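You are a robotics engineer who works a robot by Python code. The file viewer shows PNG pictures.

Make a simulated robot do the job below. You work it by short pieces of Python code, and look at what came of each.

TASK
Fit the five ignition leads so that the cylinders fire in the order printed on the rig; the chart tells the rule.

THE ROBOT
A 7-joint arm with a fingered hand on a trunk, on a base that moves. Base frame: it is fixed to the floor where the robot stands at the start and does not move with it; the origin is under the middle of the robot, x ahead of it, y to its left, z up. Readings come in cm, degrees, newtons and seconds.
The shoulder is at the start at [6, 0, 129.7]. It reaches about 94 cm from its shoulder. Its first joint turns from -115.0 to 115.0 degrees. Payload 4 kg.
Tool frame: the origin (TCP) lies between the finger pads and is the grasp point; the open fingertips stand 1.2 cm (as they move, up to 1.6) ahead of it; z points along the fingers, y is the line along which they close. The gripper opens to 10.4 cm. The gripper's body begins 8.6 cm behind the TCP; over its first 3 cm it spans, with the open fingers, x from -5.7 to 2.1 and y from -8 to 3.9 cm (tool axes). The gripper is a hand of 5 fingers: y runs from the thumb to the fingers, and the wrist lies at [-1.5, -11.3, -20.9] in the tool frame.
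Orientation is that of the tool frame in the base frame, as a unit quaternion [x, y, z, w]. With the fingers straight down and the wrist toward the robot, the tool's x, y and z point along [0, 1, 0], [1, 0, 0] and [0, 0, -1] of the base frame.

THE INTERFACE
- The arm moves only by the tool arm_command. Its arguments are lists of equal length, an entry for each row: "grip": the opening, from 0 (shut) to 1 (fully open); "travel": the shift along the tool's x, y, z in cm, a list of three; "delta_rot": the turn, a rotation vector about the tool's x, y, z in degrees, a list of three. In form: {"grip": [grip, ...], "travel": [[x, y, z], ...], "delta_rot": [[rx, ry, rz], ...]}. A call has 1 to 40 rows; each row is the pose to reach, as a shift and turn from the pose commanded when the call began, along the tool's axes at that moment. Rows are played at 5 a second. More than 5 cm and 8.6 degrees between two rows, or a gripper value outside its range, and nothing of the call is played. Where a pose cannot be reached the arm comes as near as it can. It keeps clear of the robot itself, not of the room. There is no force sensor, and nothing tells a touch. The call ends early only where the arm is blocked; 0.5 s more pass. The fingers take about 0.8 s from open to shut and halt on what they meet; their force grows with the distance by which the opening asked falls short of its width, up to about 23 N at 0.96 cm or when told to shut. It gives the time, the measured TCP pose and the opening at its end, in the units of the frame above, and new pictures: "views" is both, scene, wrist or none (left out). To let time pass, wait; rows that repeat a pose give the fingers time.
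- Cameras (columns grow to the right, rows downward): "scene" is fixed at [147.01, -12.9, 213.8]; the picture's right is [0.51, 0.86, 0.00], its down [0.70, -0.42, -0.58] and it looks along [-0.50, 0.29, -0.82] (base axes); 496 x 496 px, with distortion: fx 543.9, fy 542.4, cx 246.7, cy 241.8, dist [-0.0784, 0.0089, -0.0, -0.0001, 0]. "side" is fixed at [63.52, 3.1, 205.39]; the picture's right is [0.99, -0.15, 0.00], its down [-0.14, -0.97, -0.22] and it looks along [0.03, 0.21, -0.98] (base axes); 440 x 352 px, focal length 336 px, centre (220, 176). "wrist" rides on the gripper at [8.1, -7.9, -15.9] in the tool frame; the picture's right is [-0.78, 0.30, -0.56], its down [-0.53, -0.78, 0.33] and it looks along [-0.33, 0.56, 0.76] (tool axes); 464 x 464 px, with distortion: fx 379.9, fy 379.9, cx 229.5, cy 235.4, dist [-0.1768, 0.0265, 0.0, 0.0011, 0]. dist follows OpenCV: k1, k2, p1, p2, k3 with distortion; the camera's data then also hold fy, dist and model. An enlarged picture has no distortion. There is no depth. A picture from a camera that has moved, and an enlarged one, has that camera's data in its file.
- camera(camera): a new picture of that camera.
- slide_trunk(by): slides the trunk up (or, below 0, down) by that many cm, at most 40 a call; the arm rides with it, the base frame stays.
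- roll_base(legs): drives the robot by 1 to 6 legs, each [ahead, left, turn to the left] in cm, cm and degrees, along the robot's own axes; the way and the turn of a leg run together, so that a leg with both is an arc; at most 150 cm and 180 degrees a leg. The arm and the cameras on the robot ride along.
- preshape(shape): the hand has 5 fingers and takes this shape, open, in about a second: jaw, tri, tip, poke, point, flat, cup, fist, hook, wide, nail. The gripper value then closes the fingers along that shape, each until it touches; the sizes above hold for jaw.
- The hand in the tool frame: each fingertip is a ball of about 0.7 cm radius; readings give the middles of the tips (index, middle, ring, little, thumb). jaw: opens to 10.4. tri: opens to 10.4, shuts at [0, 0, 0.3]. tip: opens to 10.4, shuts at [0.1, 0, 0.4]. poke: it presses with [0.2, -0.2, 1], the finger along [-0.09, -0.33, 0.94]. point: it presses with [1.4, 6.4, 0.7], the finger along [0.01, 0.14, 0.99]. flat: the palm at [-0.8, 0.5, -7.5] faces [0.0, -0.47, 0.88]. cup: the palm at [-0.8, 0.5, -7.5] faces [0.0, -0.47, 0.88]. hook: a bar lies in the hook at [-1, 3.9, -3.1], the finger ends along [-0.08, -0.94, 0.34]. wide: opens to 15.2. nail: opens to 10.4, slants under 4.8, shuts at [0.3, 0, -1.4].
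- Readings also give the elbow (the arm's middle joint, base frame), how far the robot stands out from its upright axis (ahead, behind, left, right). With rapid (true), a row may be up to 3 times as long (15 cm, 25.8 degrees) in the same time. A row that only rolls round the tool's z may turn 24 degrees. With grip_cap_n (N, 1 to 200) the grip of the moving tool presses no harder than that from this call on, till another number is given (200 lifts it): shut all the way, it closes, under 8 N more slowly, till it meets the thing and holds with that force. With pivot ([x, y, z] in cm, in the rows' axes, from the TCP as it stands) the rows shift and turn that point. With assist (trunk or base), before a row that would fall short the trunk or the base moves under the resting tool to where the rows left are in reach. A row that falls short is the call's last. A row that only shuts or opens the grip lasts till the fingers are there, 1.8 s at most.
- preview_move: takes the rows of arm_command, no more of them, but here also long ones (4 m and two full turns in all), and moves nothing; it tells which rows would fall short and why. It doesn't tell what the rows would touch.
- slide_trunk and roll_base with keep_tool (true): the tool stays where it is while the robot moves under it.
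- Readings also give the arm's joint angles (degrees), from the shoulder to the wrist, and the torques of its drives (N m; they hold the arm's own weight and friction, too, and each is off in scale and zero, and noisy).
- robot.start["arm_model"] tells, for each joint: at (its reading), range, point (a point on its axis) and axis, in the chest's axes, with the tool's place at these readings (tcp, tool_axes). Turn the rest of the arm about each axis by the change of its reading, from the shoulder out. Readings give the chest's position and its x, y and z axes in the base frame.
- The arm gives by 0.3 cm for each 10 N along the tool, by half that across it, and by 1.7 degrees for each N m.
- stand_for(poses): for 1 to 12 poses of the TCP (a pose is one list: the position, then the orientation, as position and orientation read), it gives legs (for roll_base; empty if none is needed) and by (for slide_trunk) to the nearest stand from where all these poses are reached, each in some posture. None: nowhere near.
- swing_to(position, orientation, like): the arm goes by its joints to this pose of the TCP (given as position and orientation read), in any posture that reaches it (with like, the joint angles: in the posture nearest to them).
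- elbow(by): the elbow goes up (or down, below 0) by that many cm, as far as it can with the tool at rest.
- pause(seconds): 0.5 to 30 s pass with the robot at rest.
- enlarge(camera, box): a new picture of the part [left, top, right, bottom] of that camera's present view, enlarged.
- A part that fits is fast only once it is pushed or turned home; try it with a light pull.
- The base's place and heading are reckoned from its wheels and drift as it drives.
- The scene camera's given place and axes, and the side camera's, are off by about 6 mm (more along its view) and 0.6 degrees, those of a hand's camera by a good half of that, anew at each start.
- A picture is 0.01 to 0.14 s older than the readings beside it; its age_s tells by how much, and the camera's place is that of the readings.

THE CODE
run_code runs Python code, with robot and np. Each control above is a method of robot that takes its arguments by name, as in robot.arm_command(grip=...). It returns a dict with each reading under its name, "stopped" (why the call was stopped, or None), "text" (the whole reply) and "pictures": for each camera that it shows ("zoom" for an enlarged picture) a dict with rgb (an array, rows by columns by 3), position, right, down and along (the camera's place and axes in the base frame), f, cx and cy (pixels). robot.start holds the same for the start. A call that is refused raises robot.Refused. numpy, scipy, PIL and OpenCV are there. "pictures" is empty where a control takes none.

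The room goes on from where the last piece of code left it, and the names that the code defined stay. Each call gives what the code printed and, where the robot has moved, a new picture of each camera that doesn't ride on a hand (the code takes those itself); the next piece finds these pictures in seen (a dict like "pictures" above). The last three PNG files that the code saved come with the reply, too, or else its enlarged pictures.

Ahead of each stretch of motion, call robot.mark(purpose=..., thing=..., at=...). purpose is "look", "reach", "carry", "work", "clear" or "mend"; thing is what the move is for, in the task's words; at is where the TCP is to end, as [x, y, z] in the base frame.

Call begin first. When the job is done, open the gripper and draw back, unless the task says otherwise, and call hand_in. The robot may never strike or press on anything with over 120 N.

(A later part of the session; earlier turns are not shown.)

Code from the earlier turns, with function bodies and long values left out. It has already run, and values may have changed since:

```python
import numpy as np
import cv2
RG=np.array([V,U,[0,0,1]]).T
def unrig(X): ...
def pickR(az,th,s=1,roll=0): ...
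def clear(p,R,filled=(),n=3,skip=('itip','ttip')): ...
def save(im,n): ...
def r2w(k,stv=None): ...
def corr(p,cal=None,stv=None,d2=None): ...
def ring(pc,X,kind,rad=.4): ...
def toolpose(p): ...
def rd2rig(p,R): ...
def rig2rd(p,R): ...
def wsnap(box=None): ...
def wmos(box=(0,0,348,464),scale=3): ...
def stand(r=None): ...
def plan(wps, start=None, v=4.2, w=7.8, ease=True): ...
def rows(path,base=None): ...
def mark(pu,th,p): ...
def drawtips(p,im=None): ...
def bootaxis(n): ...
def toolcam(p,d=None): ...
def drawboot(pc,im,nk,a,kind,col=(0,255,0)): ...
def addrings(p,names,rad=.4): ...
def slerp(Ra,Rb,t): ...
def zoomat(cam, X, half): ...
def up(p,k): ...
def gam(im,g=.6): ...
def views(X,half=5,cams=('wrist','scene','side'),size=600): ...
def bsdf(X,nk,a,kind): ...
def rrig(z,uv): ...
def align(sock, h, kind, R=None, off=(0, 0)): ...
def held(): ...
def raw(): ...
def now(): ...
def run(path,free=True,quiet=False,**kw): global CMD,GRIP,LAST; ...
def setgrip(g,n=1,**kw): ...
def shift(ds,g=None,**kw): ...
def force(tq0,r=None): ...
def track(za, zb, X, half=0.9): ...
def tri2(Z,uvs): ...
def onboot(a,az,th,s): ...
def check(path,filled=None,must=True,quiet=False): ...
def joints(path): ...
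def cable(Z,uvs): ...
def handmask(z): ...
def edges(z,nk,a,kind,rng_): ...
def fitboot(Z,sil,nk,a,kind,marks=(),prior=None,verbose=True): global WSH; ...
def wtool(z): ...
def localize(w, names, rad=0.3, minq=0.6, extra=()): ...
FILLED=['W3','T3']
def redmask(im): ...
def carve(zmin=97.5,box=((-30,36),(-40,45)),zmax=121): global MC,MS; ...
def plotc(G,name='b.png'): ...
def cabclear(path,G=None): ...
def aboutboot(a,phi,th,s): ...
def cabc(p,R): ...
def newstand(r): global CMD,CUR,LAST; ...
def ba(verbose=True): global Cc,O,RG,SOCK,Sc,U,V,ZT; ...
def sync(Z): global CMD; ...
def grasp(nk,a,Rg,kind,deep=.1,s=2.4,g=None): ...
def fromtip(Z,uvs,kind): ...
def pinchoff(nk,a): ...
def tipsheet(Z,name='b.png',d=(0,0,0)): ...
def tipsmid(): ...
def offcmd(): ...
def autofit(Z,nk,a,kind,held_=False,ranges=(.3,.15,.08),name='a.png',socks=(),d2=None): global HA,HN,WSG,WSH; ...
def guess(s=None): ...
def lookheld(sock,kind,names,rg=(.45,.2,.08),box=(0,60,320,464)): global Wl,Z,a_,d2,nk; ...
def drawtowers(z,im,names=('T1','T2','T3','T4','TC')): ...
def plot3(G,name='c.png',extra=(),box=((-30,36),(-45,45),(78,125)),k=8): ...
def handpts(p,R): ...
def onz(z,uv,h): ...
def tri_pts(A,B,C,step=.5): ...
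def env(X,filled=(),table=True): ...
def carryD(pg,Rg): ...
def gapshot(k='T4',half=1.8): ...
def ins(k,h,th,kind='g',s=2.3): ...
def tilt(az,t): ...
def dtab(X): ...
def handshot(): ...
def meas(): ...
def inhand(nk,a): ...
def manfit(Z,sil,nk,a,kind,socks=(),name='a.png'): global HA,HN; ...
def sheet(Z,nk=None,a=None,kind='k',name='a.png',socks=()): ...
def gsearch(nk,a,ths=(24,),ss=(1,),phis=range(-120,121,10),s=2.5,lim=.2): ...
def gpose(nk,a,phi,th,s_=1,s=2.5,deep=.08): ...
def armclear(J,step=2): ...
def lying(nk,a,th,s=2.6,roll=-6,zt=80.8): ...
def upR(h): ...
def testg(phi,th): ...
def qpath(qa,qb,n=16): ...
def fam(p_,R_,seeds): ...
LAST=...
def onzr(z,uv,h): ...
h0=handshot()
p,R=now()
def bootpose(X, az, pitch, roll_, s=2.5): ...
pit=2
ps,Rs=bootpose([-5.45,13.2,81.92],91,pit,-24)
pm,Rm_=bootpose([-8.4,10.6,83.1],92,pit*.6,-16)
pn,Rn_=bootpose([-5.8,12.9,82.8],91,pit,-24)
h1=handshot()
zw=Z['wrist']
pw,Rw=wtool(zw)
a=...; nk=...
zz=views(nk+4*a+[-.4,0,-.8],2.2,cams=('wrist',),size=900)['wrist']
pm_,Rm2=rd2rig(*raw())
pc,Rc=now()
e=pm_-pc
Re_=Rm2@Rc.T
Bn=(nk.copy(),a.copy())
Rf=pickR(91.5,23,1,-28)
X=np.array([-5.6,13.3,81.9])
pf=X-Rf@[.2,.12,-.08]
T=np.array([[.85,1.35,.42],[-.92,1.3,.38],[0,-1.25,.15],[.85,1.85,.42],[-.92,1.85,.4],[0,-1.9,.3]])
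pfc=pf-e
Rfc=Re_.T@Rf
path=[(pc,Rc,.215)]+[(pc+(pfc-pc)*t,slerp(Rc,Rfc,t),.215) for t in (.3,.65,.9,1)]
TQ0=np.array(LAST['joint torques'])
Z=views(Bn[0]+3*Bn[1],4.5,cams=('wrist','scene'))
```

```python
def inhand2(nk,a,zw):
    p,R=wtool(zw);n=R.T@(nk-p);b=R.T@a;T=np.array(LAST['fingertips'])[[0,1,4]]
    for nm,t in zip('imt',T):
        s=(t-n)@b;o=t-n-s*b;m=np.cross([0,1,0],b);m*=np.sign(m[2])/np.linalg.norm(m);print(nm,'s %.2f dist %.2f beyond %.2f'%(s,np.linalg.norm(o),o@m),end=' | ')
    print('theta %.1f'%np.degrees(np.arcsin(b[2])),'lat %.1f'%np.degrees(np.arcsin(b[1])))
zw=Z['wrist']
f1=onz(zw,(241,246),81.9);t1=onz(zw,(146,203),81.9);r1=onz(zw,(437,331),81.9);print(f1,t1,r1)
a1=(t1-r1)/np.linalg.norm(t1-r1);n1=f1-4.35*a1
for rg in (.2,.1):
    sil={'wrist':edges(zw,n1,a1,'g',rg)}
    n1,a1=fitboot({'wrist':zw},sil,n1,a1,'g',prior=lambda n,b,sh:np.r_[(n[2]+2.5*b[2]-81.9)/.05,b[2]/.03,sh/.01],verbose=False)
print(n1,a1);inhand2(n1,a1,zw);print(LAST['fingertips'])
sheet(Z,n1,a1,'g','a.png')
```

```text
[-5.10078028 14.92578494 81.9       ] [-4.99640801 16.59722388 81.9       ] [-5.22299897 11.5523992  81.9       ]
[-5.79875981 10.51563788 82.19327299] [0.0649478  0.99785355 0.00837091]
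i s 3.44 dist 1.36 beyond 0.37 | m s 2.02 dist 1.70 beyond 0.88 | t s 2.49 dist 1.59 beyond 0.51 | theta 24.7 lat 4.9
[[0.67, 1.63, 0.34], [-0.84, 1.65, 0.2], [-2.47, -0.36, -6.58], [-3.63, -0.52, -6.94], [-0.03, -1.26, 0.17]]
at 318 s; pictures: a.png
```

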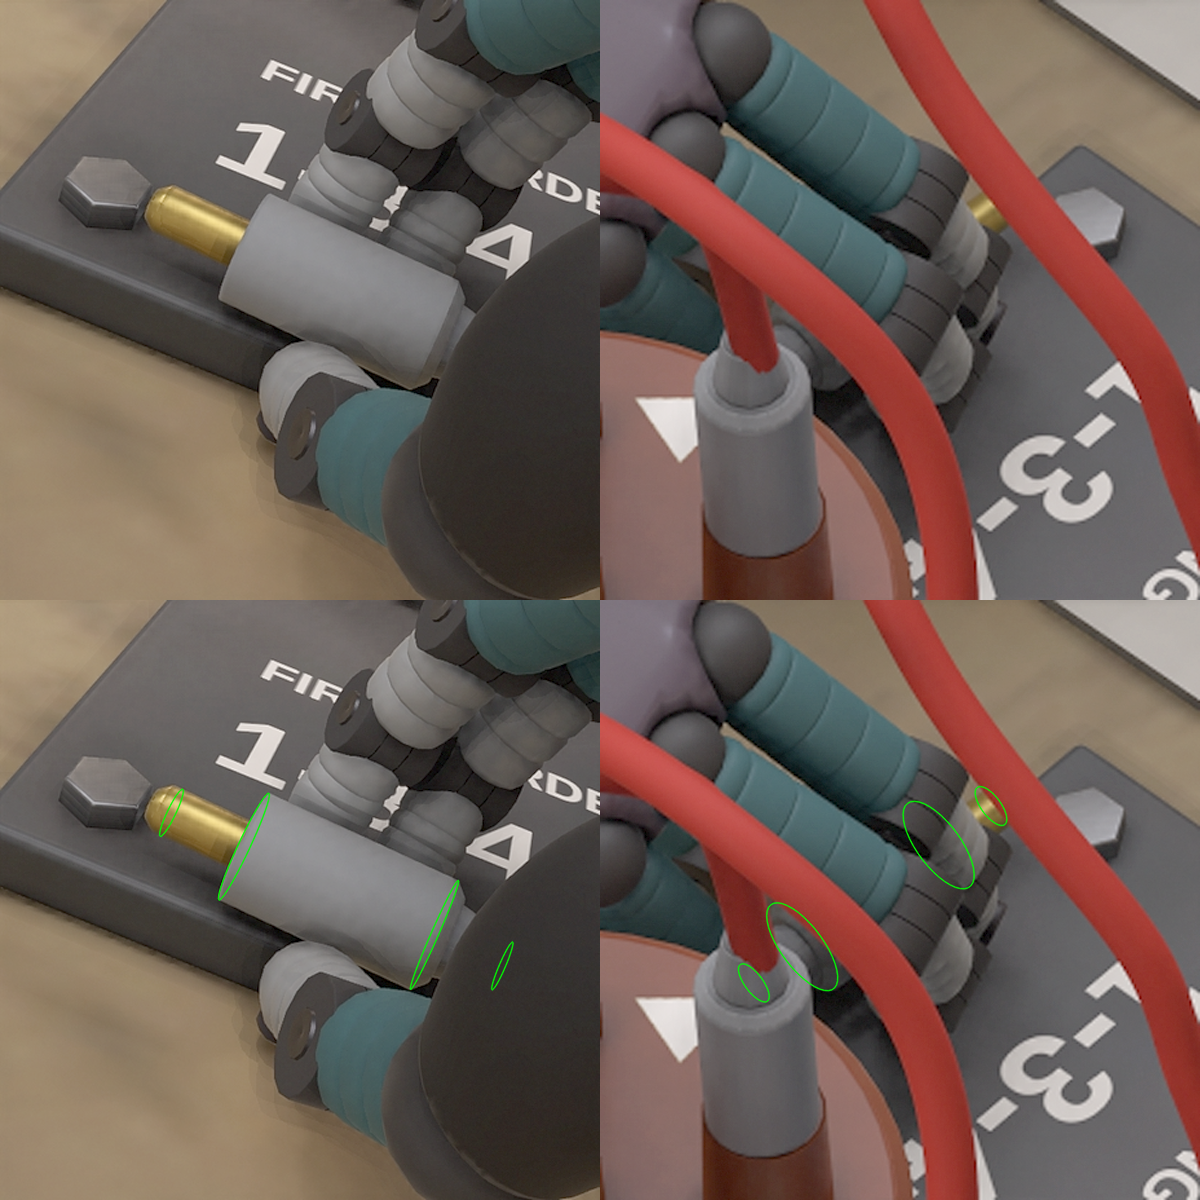

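```python
zs=views(np.array([-5.4,13.5,81.9]),3,cams=('scene',),size=900)['scene']
im=gam(zs['rgb']).copy()
for (n_,c_) in ((n1,(0,255,0)),):
    pass
o,d=rrig(zw,(340,290))
ims=[]
for k in (0,.3,.6):
    nn=n1+d*k;print(k,nn.round(2));inhand2(nn,a1,zw)
    ims.append(cv2.resize(drawboot(corr(zs),gam(zs['rgb']).copy(),unrig(nn),RG@a1,'g'),(600,600)))
save(np.hstack(ims),'a.png');save(gam(zs['rgb']),'b.png')
```

```text
0 [-5.8  10.52 82.19]
i s 3.44 dist 1.36 beyond 0.37 | m s 2.02 dist 1.70 beyond 0.88 | t s 2.49 dist 1.59 beyond 0.51 | theta 24.7 lat 4.9
0.3 [-5.56 10.51 82.01]
i s 3.44 dist 1.19 beyond 0.10 | m s 2.01 dist 1.46 beyond 0.61 | t s 2.49 dist 1.65 beyond 0.24 | theta 24.7 lat 4.9
0.6 [-5.32 10.5  81.83]
i s 3.43 dist 1.07 beyond -0.17 | m s 2.01 dist 1.24 beyond 0.34 | t s 2.48 dist 1.76 beyond -0.03 | theta 24.7 lat 4.9
at 318 s; pictures: a.png, b.png
```

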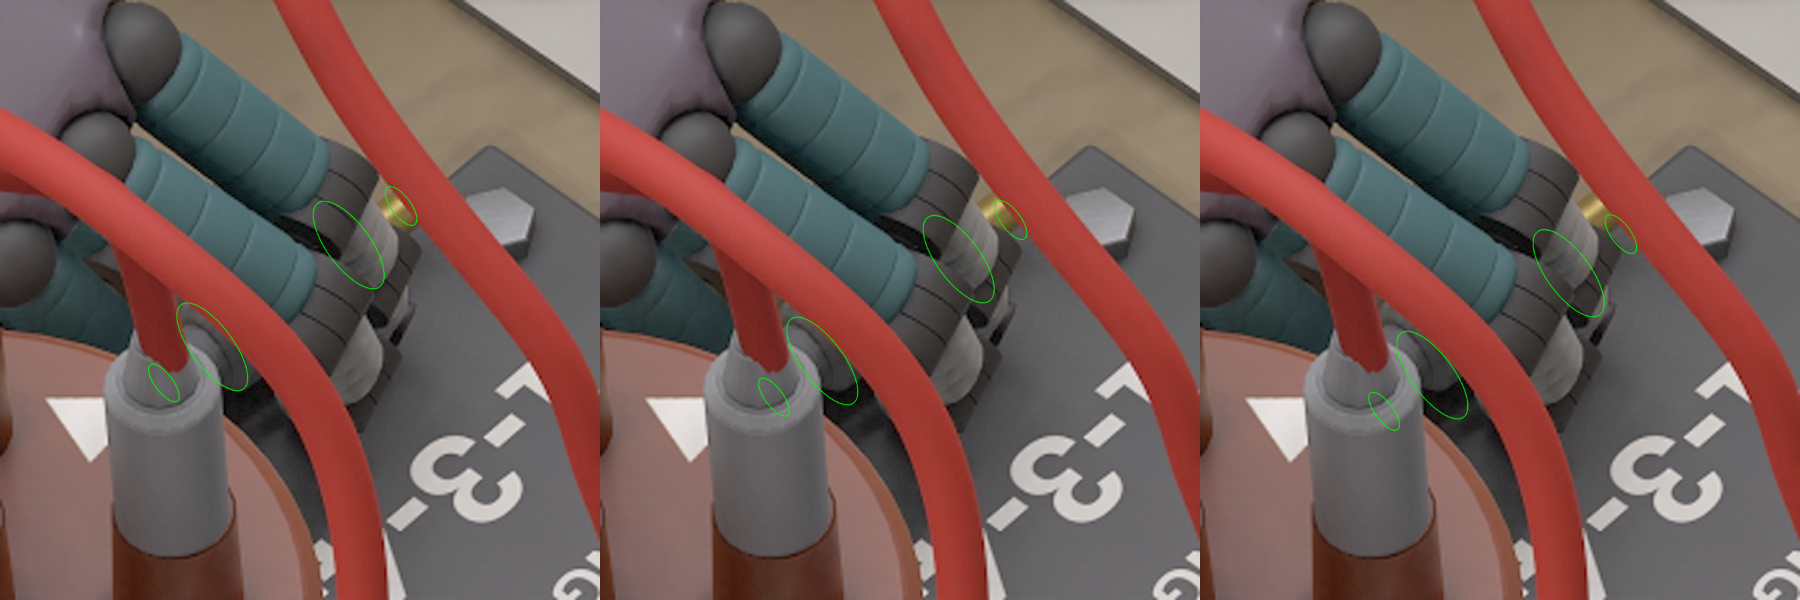

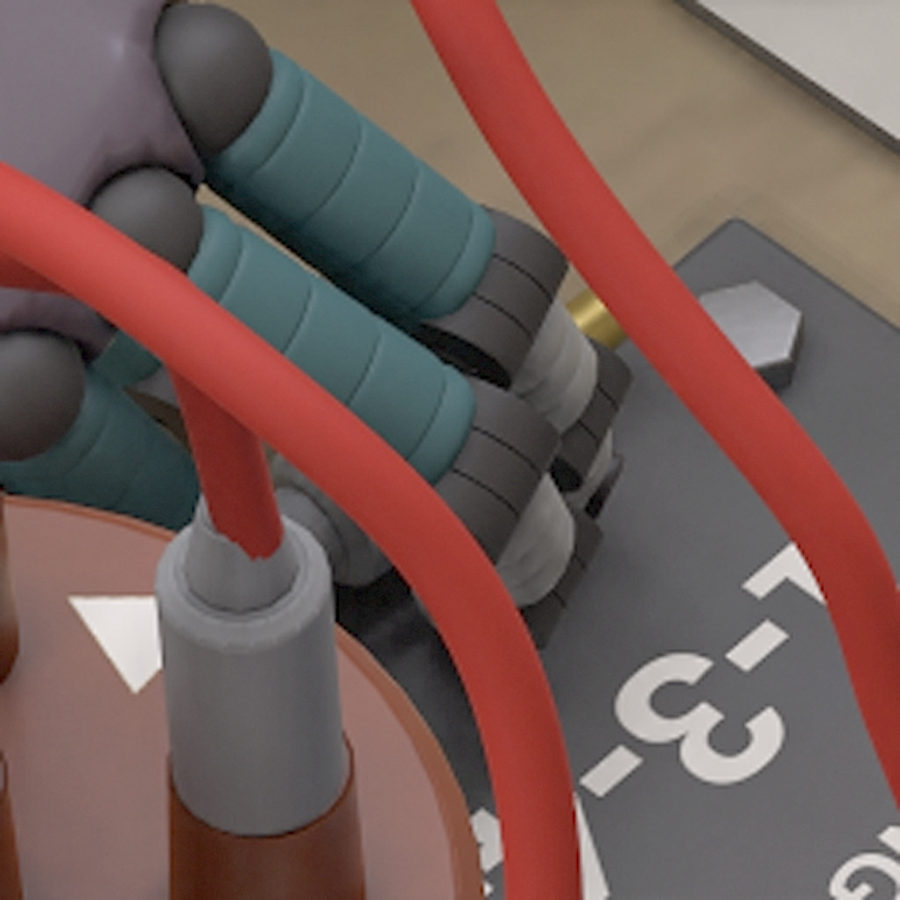

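```python
setgrip(0)
print(force(TQ0),LAST['fingertips'])
nk,a=n1+d*.1,a1
Z=views(nk+3*a,4.5,cams=('wrist','scene'))
zw=Z['wrist']
pw,Rw_=wtool(zw);ti,tt=tipsmid();tm=pw+Rw_@(ti+tt)/2;tl=Rw_@(ti-tt)/np.linalg.norm(ti-tt)
for rg in (.3,.15,.08):
    sil={'wrist':edges(zw,nk,a,'g',rg)}
    nk,a=fitboot({'wrist':zw},sil,nk,a,'g',prior=lambda n,b,sh:np.r_[(tm-n-b*(b@(tm-n)))@tl/.03,b[2]/.05,sh/.01],verbose=False)
print(nk,a);inhand2(nk,a,zw)
sheet(Z,nk,a,'g','a.png');h0=handshot();save(np.hstack([h0,h1]),'b.png')
```

```text
t 319.0 at [-5.85 13.15 81.9 ] err [-0.36  0.21  0.45] [ 0.19 -0.46  0.3 ] w 1.65 tips [0.83, 1.19, 0.25] [0.17, -0.77, 0.11] q [-52, 105, -38, 84, 19, -60, 64] tq [-0.19, -15.04, -4.81, 1.35, 0.16, 0.85, -0.08]
[-5.   1.7  5.9] [[0.83, 1.19, 0.25], [-1.0, 1.03, 0.13], [-2.47, -0.51, -6.35], [-3.73, -0.65, -6.9], [0.17, -0.77, 0.11]]
[-5.87055823 10.46825425 82.54452694] [-0.01420113  0.99747514  0.0695821 ]
i s 3.54 dist 1.15 beyond 0.70 | m s 1.77 dist 1.46 beyond 1.20 | t s 2.77 dist 1.28 beyond 0.79 | theta 19.6 lat 2.8
at 322 s; pictures: scene, side, a.png, b.png
```

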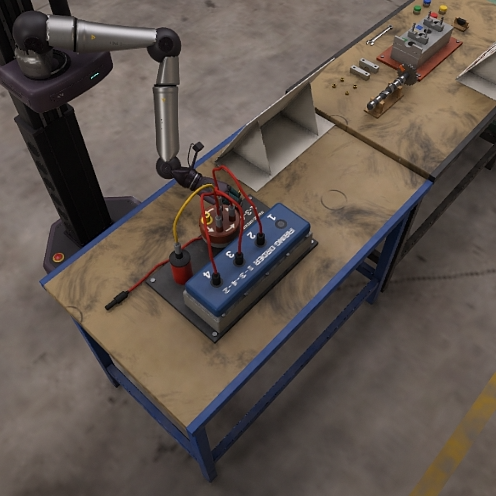

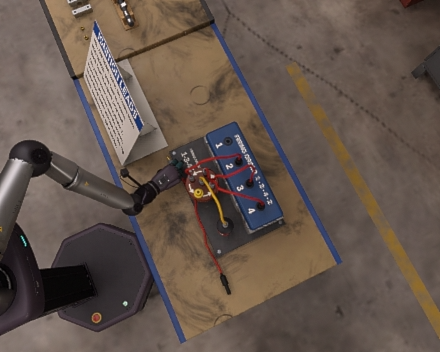

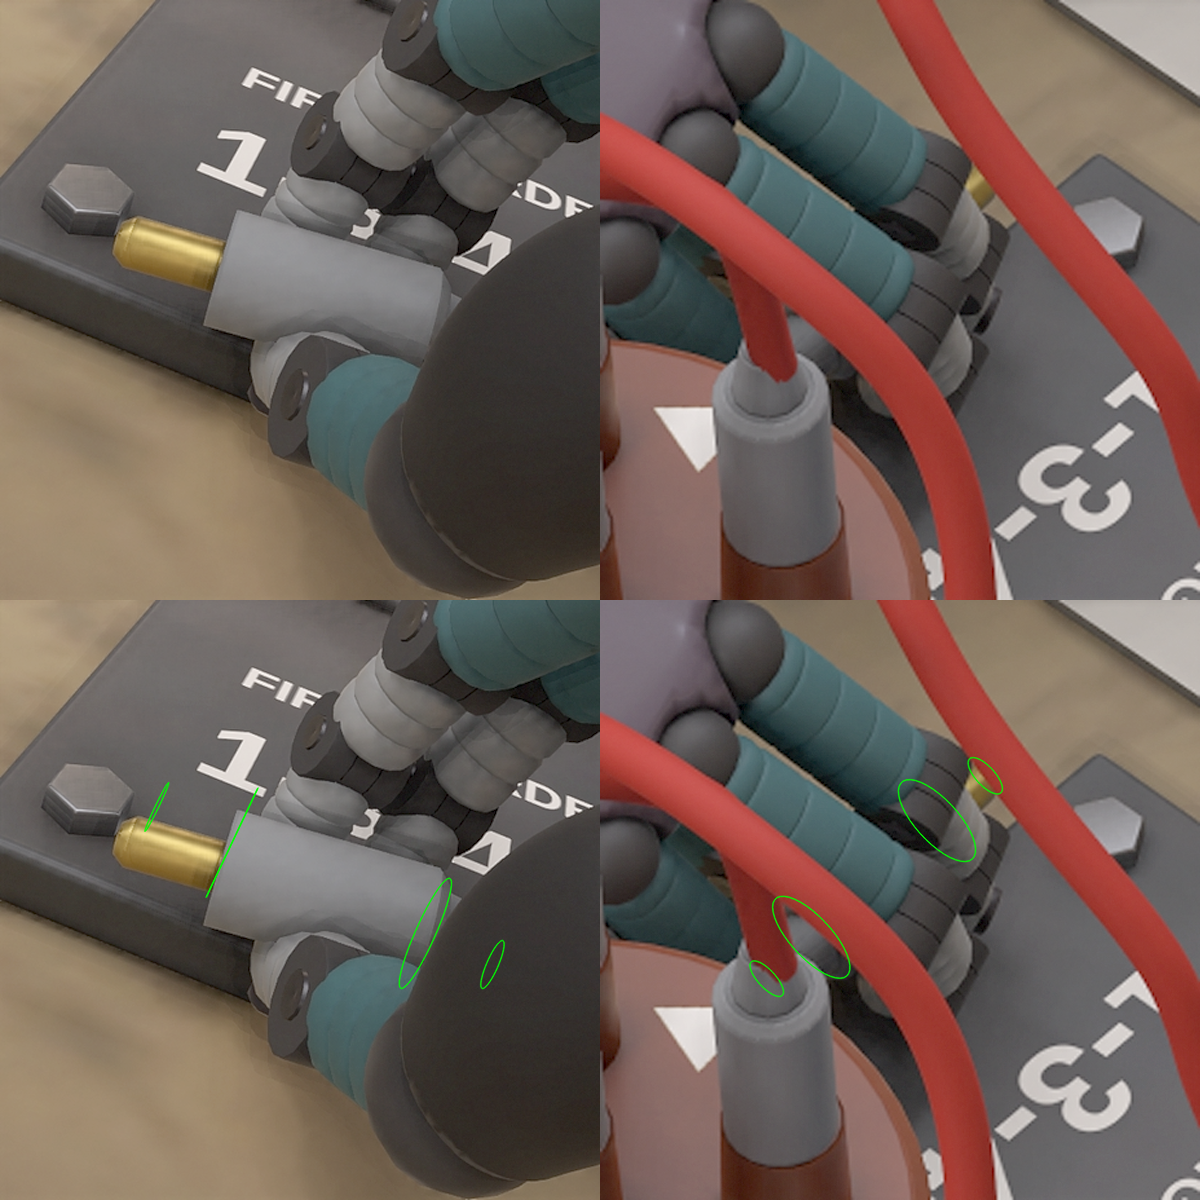

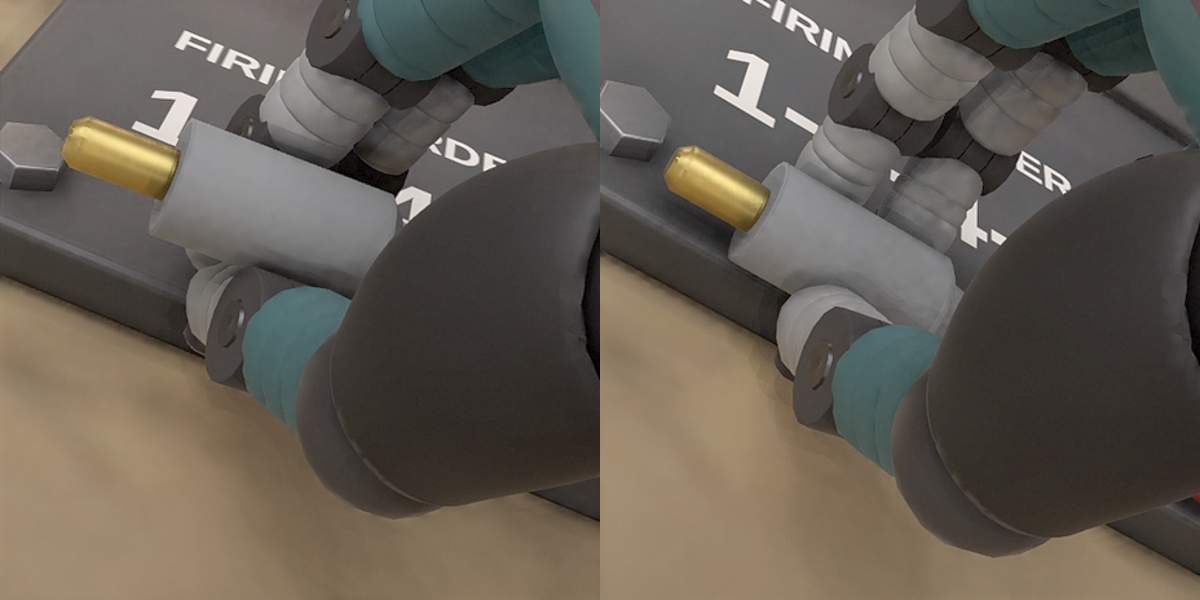

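```python
zc=robot.camera(camera='wrist');print({k:zc[k] for k in zc if k in('t','fingertips','gripper_width')}, list(zc.keys()))
Z=views(np.array([-6.3,13.3,83.]),4.5)
save(np.hstack([gam(z['rgb']) for z in Z.values()]),'a.png');h2=handshot();save(np.hstack([h0,h2]),'b.png')
```

```text
{} ['stopped', 'text', 'taken', 'pictures']
at 322 s; pictures: a.png, b.png
```

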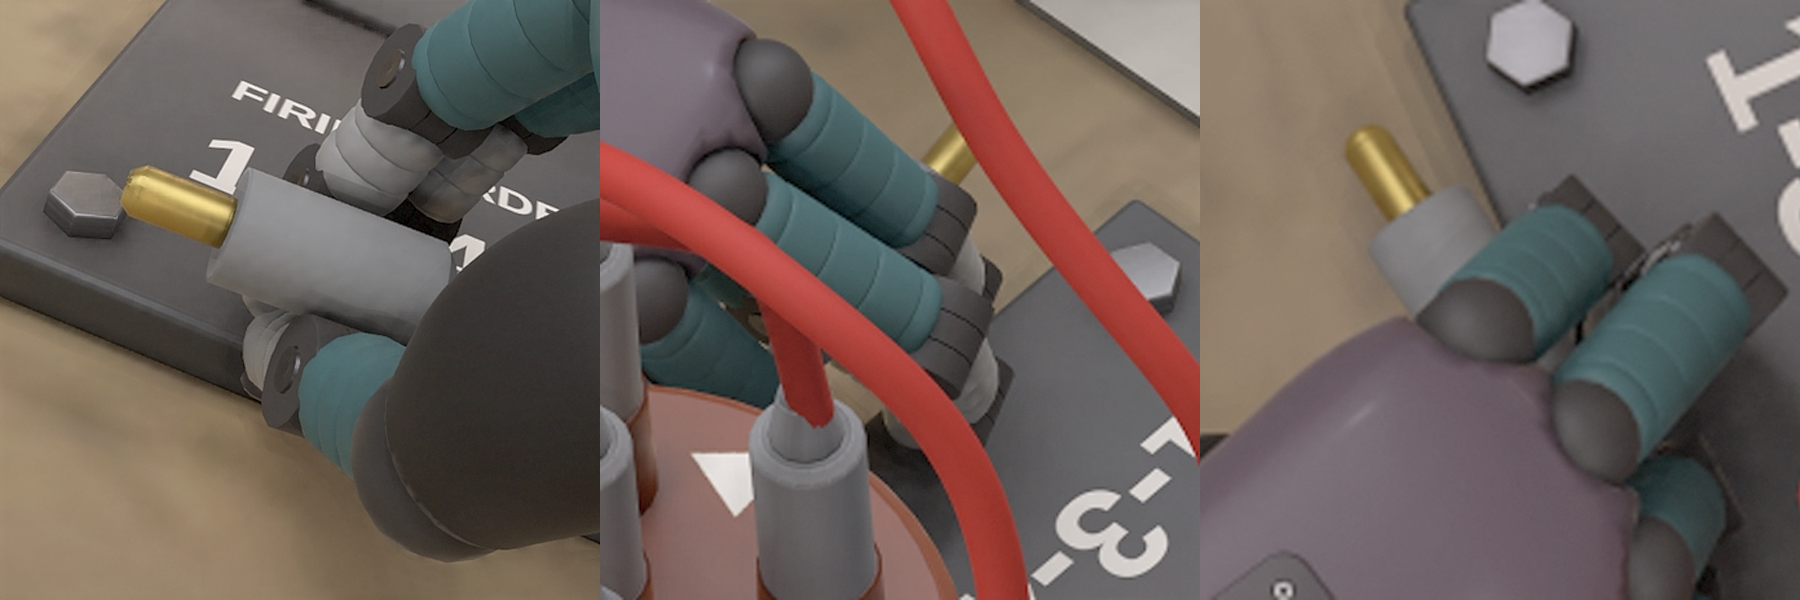

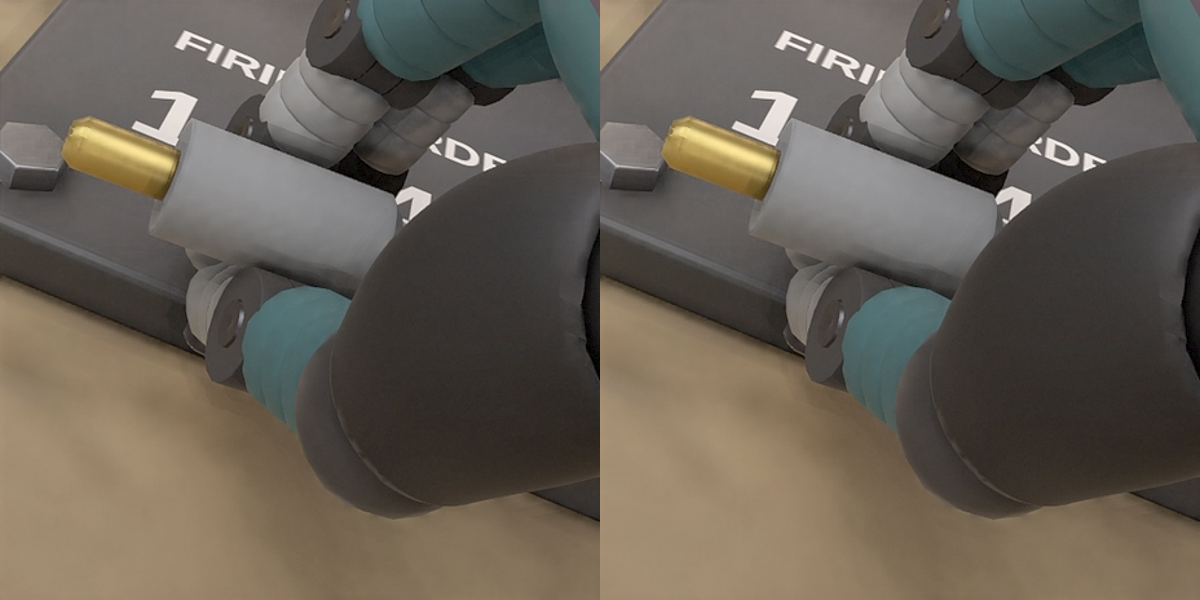

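```python
nk,e1=tri2(Z,{'wrist':(228,230),'side':(1425-1200,213)});tp,e2=tri2(Z,{'wrist':(124,185),'side':(1360-1200,128)});print(nk,tp,e1,e2)
p,R=now()
mark('mend','ignition lead 1, grey boot back between the fingertips',p)
run([(p,R,.12),(p,R,.225)],free=False)
print(force(TQ0),LAST['fingertips'])
Z=views(np.array([-5.7,13.5,82.]),4.5)
save(np.hstack([gam(z['rgb']) for z in Z.values()]),'a.png')
```

```text
[-6.90302964 14.70860148 84.00535453] [-7.25107461 16.29103293 84.27006761] [0.06, 0.06] [0.02, 0.02]
t 323.5 at [-5.54 13.02 81.93] err [-0.04  0.08  0.48] [ 0.28 -0.09  0.24] w 2.41 tips [0.92, 1.92, 0.36] [0.1, -1.72, 0.22] q [-52, 104, -38, 84, 19, -60, 64] tq [-2.34, -13.6, -3.03, 1.75, -0.59, 0.4, -0.07]
[1.5 0.5 4.5] [[0.92, 1.92, 0.36], [-0.86, 1.92, 0.38], [-2.54, -0.66, -5.61], [-3.6, -0.88, -6.2], [0.1, -1.72, 0.22]]
at 323 s; pictures: scene, side, a.png
```

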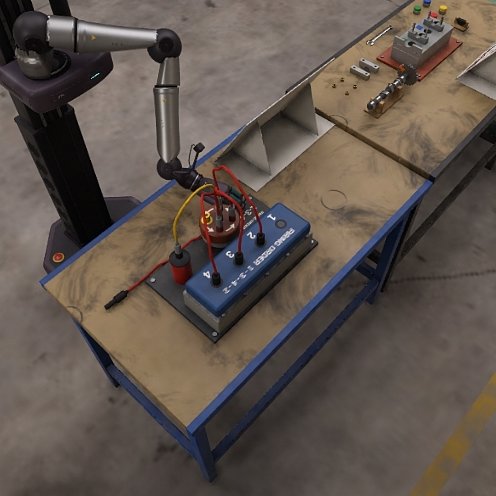

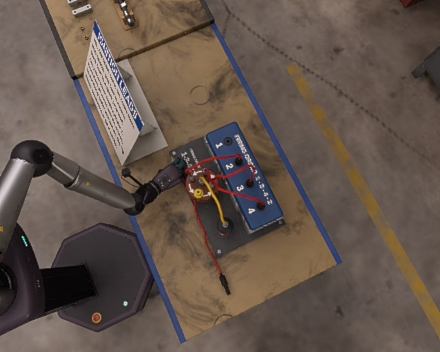

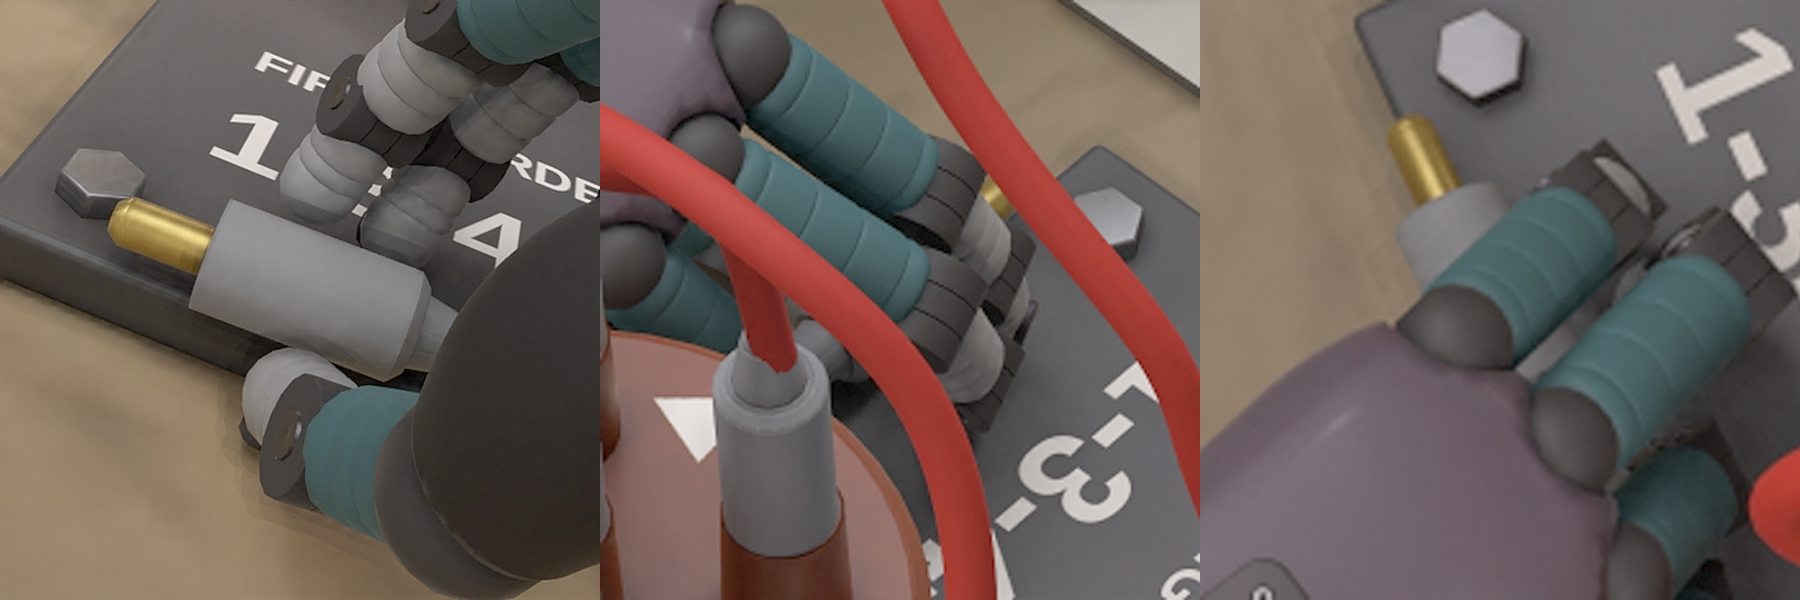

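```python
f1,e1=tri2(Z,{'wrist':(210,255),'side':(1440-1200,207)});tp,e2=tri2(Z,{'wrist':(110,215),'side':(1403-1200,117)});print(f1,tp,e1,e2)
zw=Z['wrist']
r1=onz(zw,(411,326),f1[2]);a1=(tp-r1)/np.linalg.norm(tp-r1);print(r1,a1)
nk,a=autofit(Z,f1-4.35*a1,a1,'g',ranges=(.2,.12,.08))
zq=dict(zw);inhand2(nk-WSH,a,zw)
pw,Rw=wtool(zw);T=np.array(LAST['fingertips'])[[0,1,4]];print(pw+WSH+T@Rw.T)
```

```text
[-5.92823542 15.1097457  82.17222414] [-5.86471537 16.74148038 82.08016042] [0.08, 0.08] [0.03, 0.03]
[-5.70755686 11.73947298 82.17222414] [-0.03139828  0.9993377  -0.01839316]
{'wrist': (53, 0.05), 'scene': (5, 0.22), 'side': (20, 0.16)} neck [-5.72 10.76 82.13] tip [-5.88 16.76 82.02] axis [-0.026  1.    -0.017] wshift [-0.04  0.04 -0.02]
i s 3.19 dist 2.07 beyond 0.26 | m s 1.57 dist 2.28 beyond 0.99 | t s 2.40 dist 1.65 beyond 0.46 | theta 23.8 lat -0.2
[[-3.86709673 14.01471038 82.80643968]
 [-3.48737953 12.39221339 82.18024612]
 [-6.97247817 13.11001714 80.94103457]]
at 323 s; pictures: a.png
```

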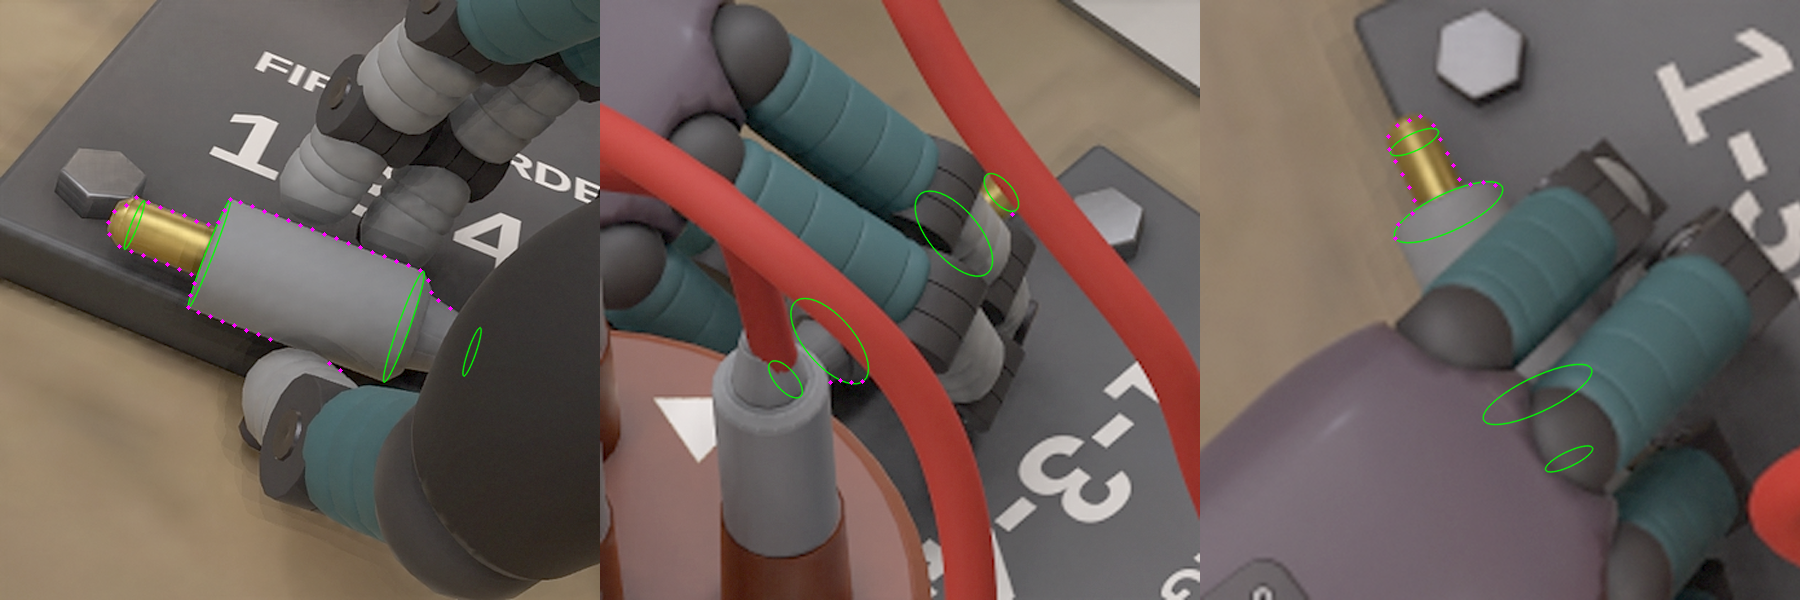

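```python
p,R=now()
mark('mend','ignition lead 1, grip the grey boot at the right depth',p+[-.06,.08,.52])
shift([[-.06,.08,.52]])
print(force(TQ0))
Z=views(np.array([-5.7,13.5,82.]),4.5)
nk,a=autofit(Z,nk,a,'g',ranges=(.25,.12,.08))
zw=Z['wrist'];inhand2(nk-WSH,a,zw)
pw,Rw=wtool(zw);T=np.array(LAST['fingertips'])[[0,1,4]];print(pw+WSH+T@Rw.T)
```

```text
t 324.2 at [-5.58 13.19 82.24] err [-0.03  0.17  0.27] [ 0.33 -0.13  0.18] w 2.29 tips [0.92, 1.92, 0.36] [-0.14, -2.16, 0.3] q [-52, 104, -38, 85, 18, -60, 64] tq [-2.34, -15.02, -3.7, 2.27, -0.25, -0.12, -0.08]
[3.5 1.4 0.5]
{'wrist': (57, 0.06), 'scene': (4, 0.19), 'side': (18, 0.12)} neck [-5.79 10.78 82.04] tip [-5.91 16.78 82.05] axis [-0.021  1.     0.   ] wshift [ 0.01 -0.05 -0.02]
i s 3.35 dist 2.29 beyond -0.01 | m s 1.72 dist 2.41 beyond 0.70 | t s 2.32 dist 1.81 beyond 0.35 | theta 23.0 lat 0.4
[[-3.83622786 14.17426891 83.12907127]
 [-3.45794302 12.55190367 82.50167059]
 [-7.24676939 13.07591266 80.90749076]]
at 324 s; pictures: scene, side, a.png
```

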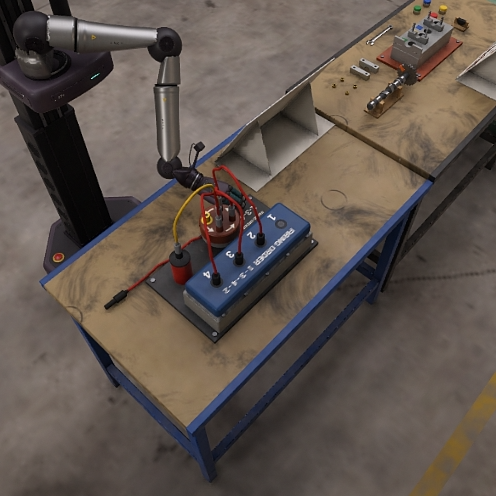

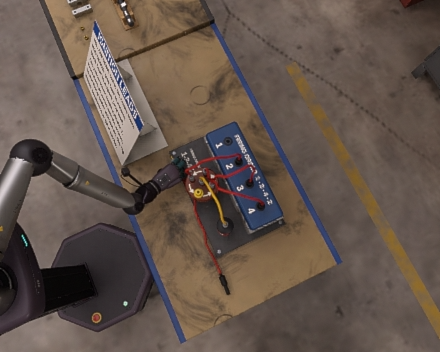

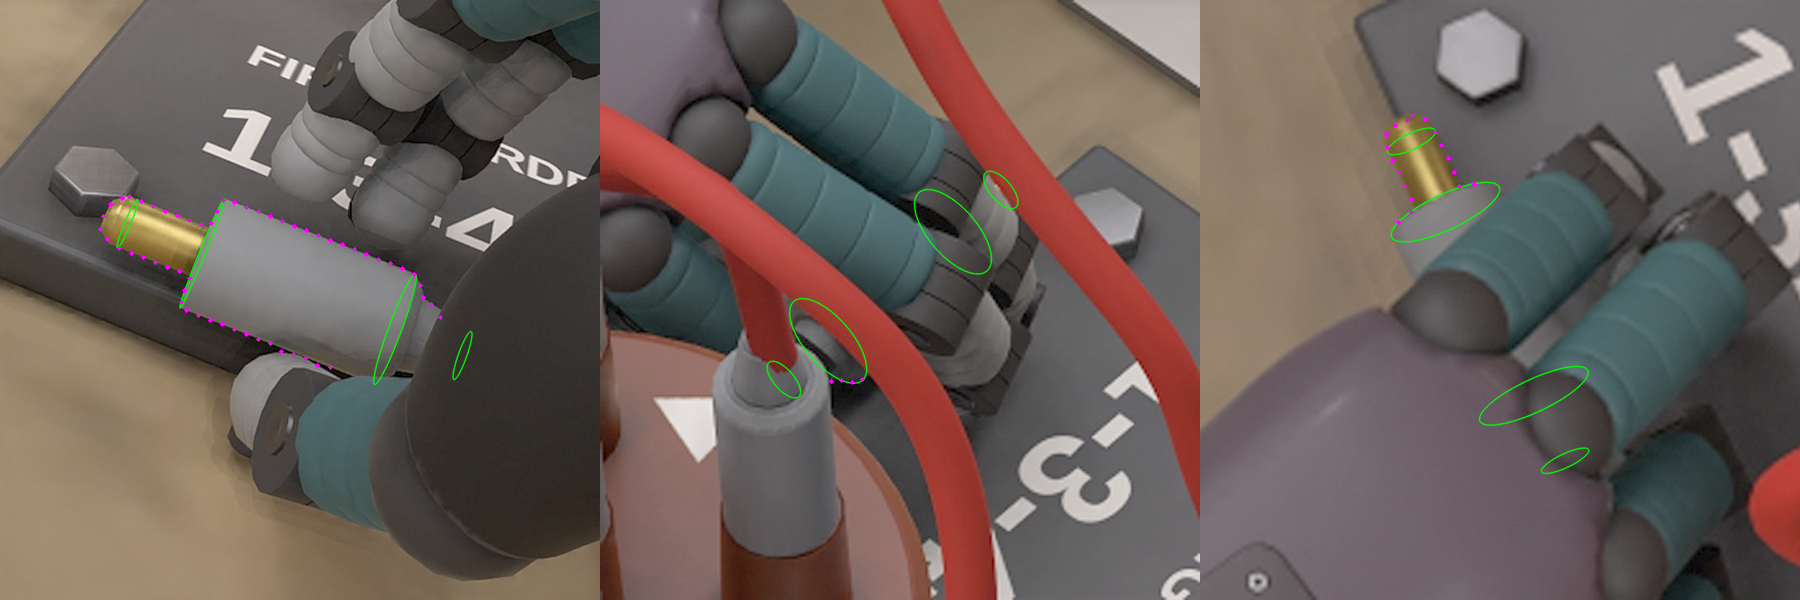

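```python
setgrip(0)
h0=handshot()
print(force(TQ0),LAST['fingertips'])
Z=views(np.array([-5.7,13.5,82.2]),4.5)
h1=handshot();save(np.hstack([h0,h1]),'b.png')
save(np.hstack([gam(z['rgb']) for z in Z.values()]),'a.png')
```

```text
t 325.5 at [-5.63 13.14 82.11] err [-0.07  0.12  0.14] [ 0.13 -0.16  0.18] w 0.9 tips [0.79, 1.2, 0.4] [0.05, -1.07, 0.11] q [-52, 104, -38, 85, 19, -60, 64] tq [-1.3, -16.86, -5.31, 0.88, 0.56, -0.47, 0.0]
[-1.6  0.9 -0.9] [[0.79, 1.2, 0.4], [-0.88, 0.97, 0.33], [-2.5, -0.68, -5.83], [-3.6, -0.85, -6.42], [0.05, -1.07, 0.11]]
at 326 s; pictures: scene, side, b.png, a.png
```

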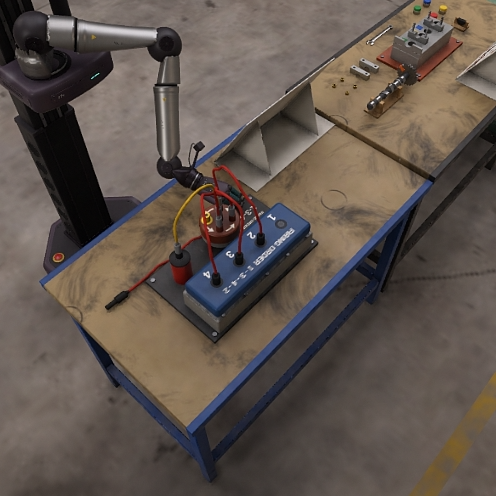

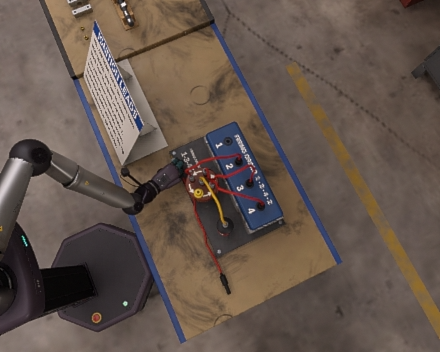

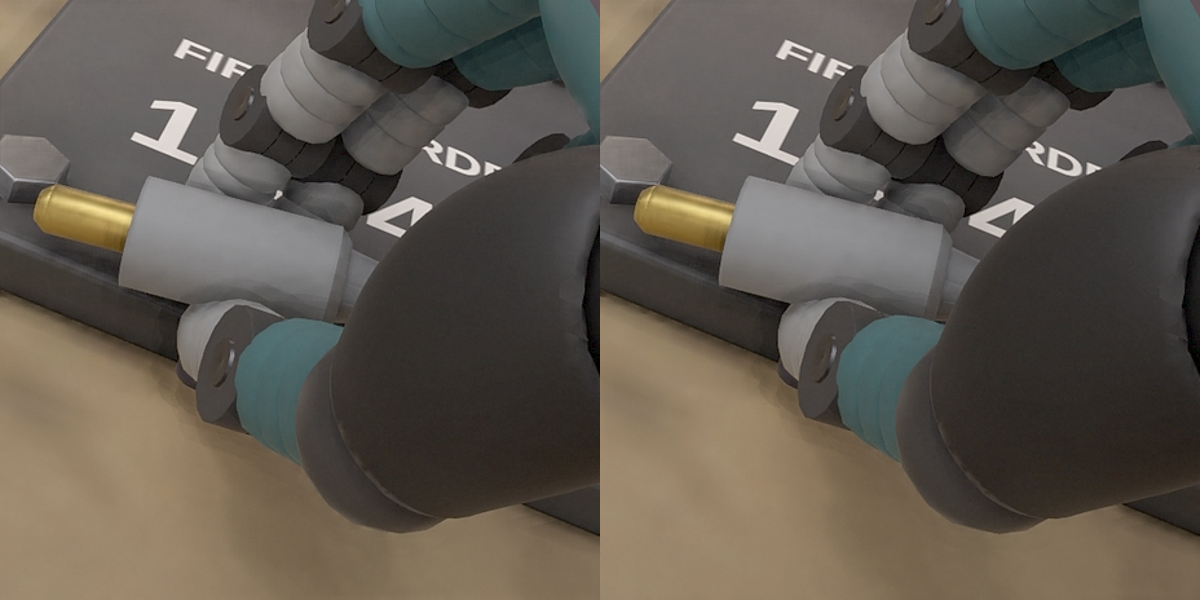

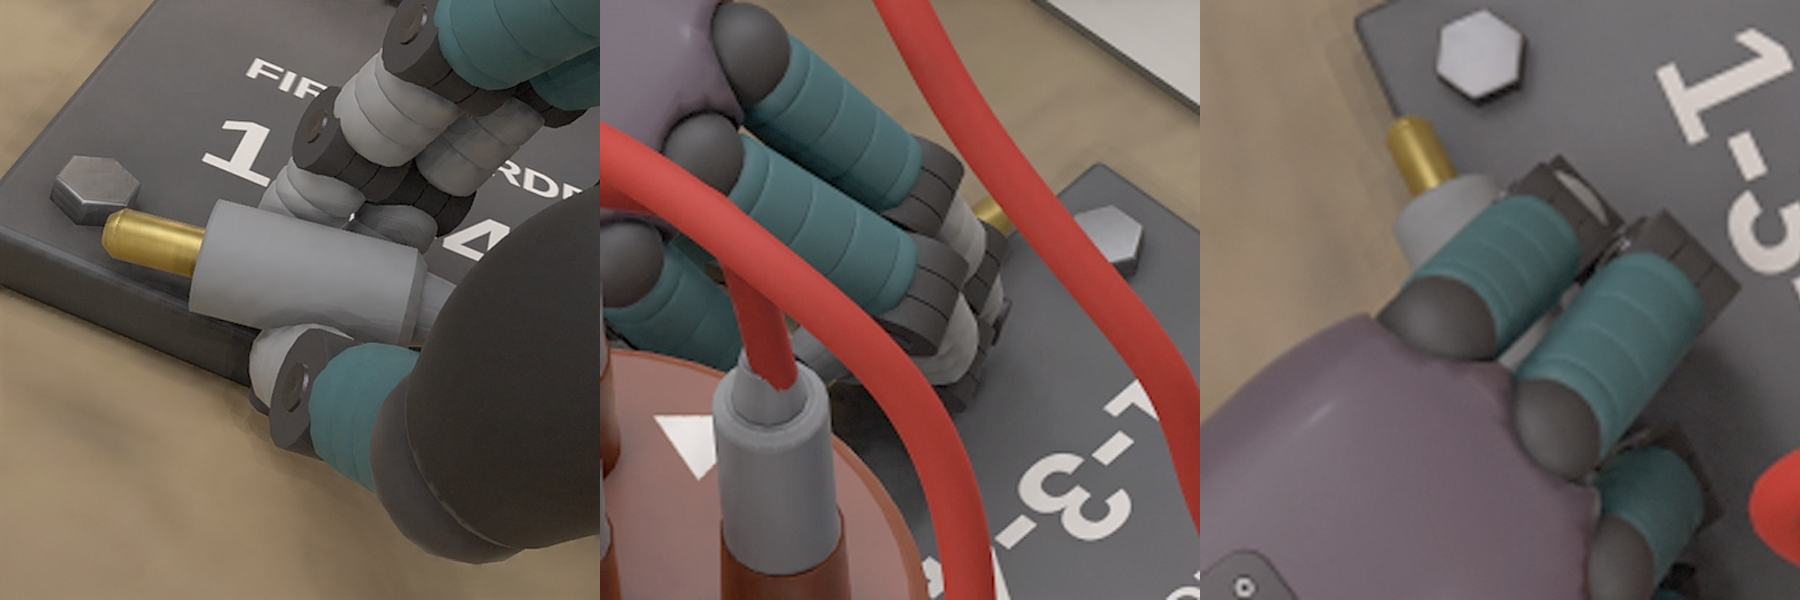

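```python
f1,e1=tri2(Z,{'wrist':(202,256),'side':(1440-1200,200)});tp,e2=tri2(Z,{'wrist':(104,233),'side':(1402-1200,118)});print(f1,tp,e1,e2)
zw=Z['wrist'];a1=(tp-f1)/np.linalg.norm(tp-f1);print(a1)
nk,a=autofit(Z,f1-4.35*a1,a1,'g',held_=True,ranges=(.3,.15,.08))
inhand2(nk-WSH,a,zw)
h2=handshot();save(np.hstack([h0,h2]),'b.png')
```

```text
[-5.87975043 15.21983975 82.24750914] [-5.88725182 16.77516733 81.92983479] [0.05, 0.05] [0.04, 0.04]
[-0.00472542  0.97976095 -0.20011535]
{'wrist': (45, 0.11), 'scene': (6, 0.27), 'side': (18, 0.14)} neck [-5.56 10.85 82.74] tip [-5.91 16.78 81.91] axis [-0.059  0.989 -0.137] wshift [-0.06 -0.02 -0.04]
pinch s 2.47 off [ 0.29  0.09 -0.51] axis in tool [ 0.872 -0.09   0.48 ] tipline -0.071
i s 3.13 dist 1.22 beyond 0.35 | m s 1.66 dist 1.36 beyond 1.10 | t s 2.55 dist 1.25 beyond 0.46 | theta 28.7 lat -5.2
at 326 s; pictures: a.png, b.png
```

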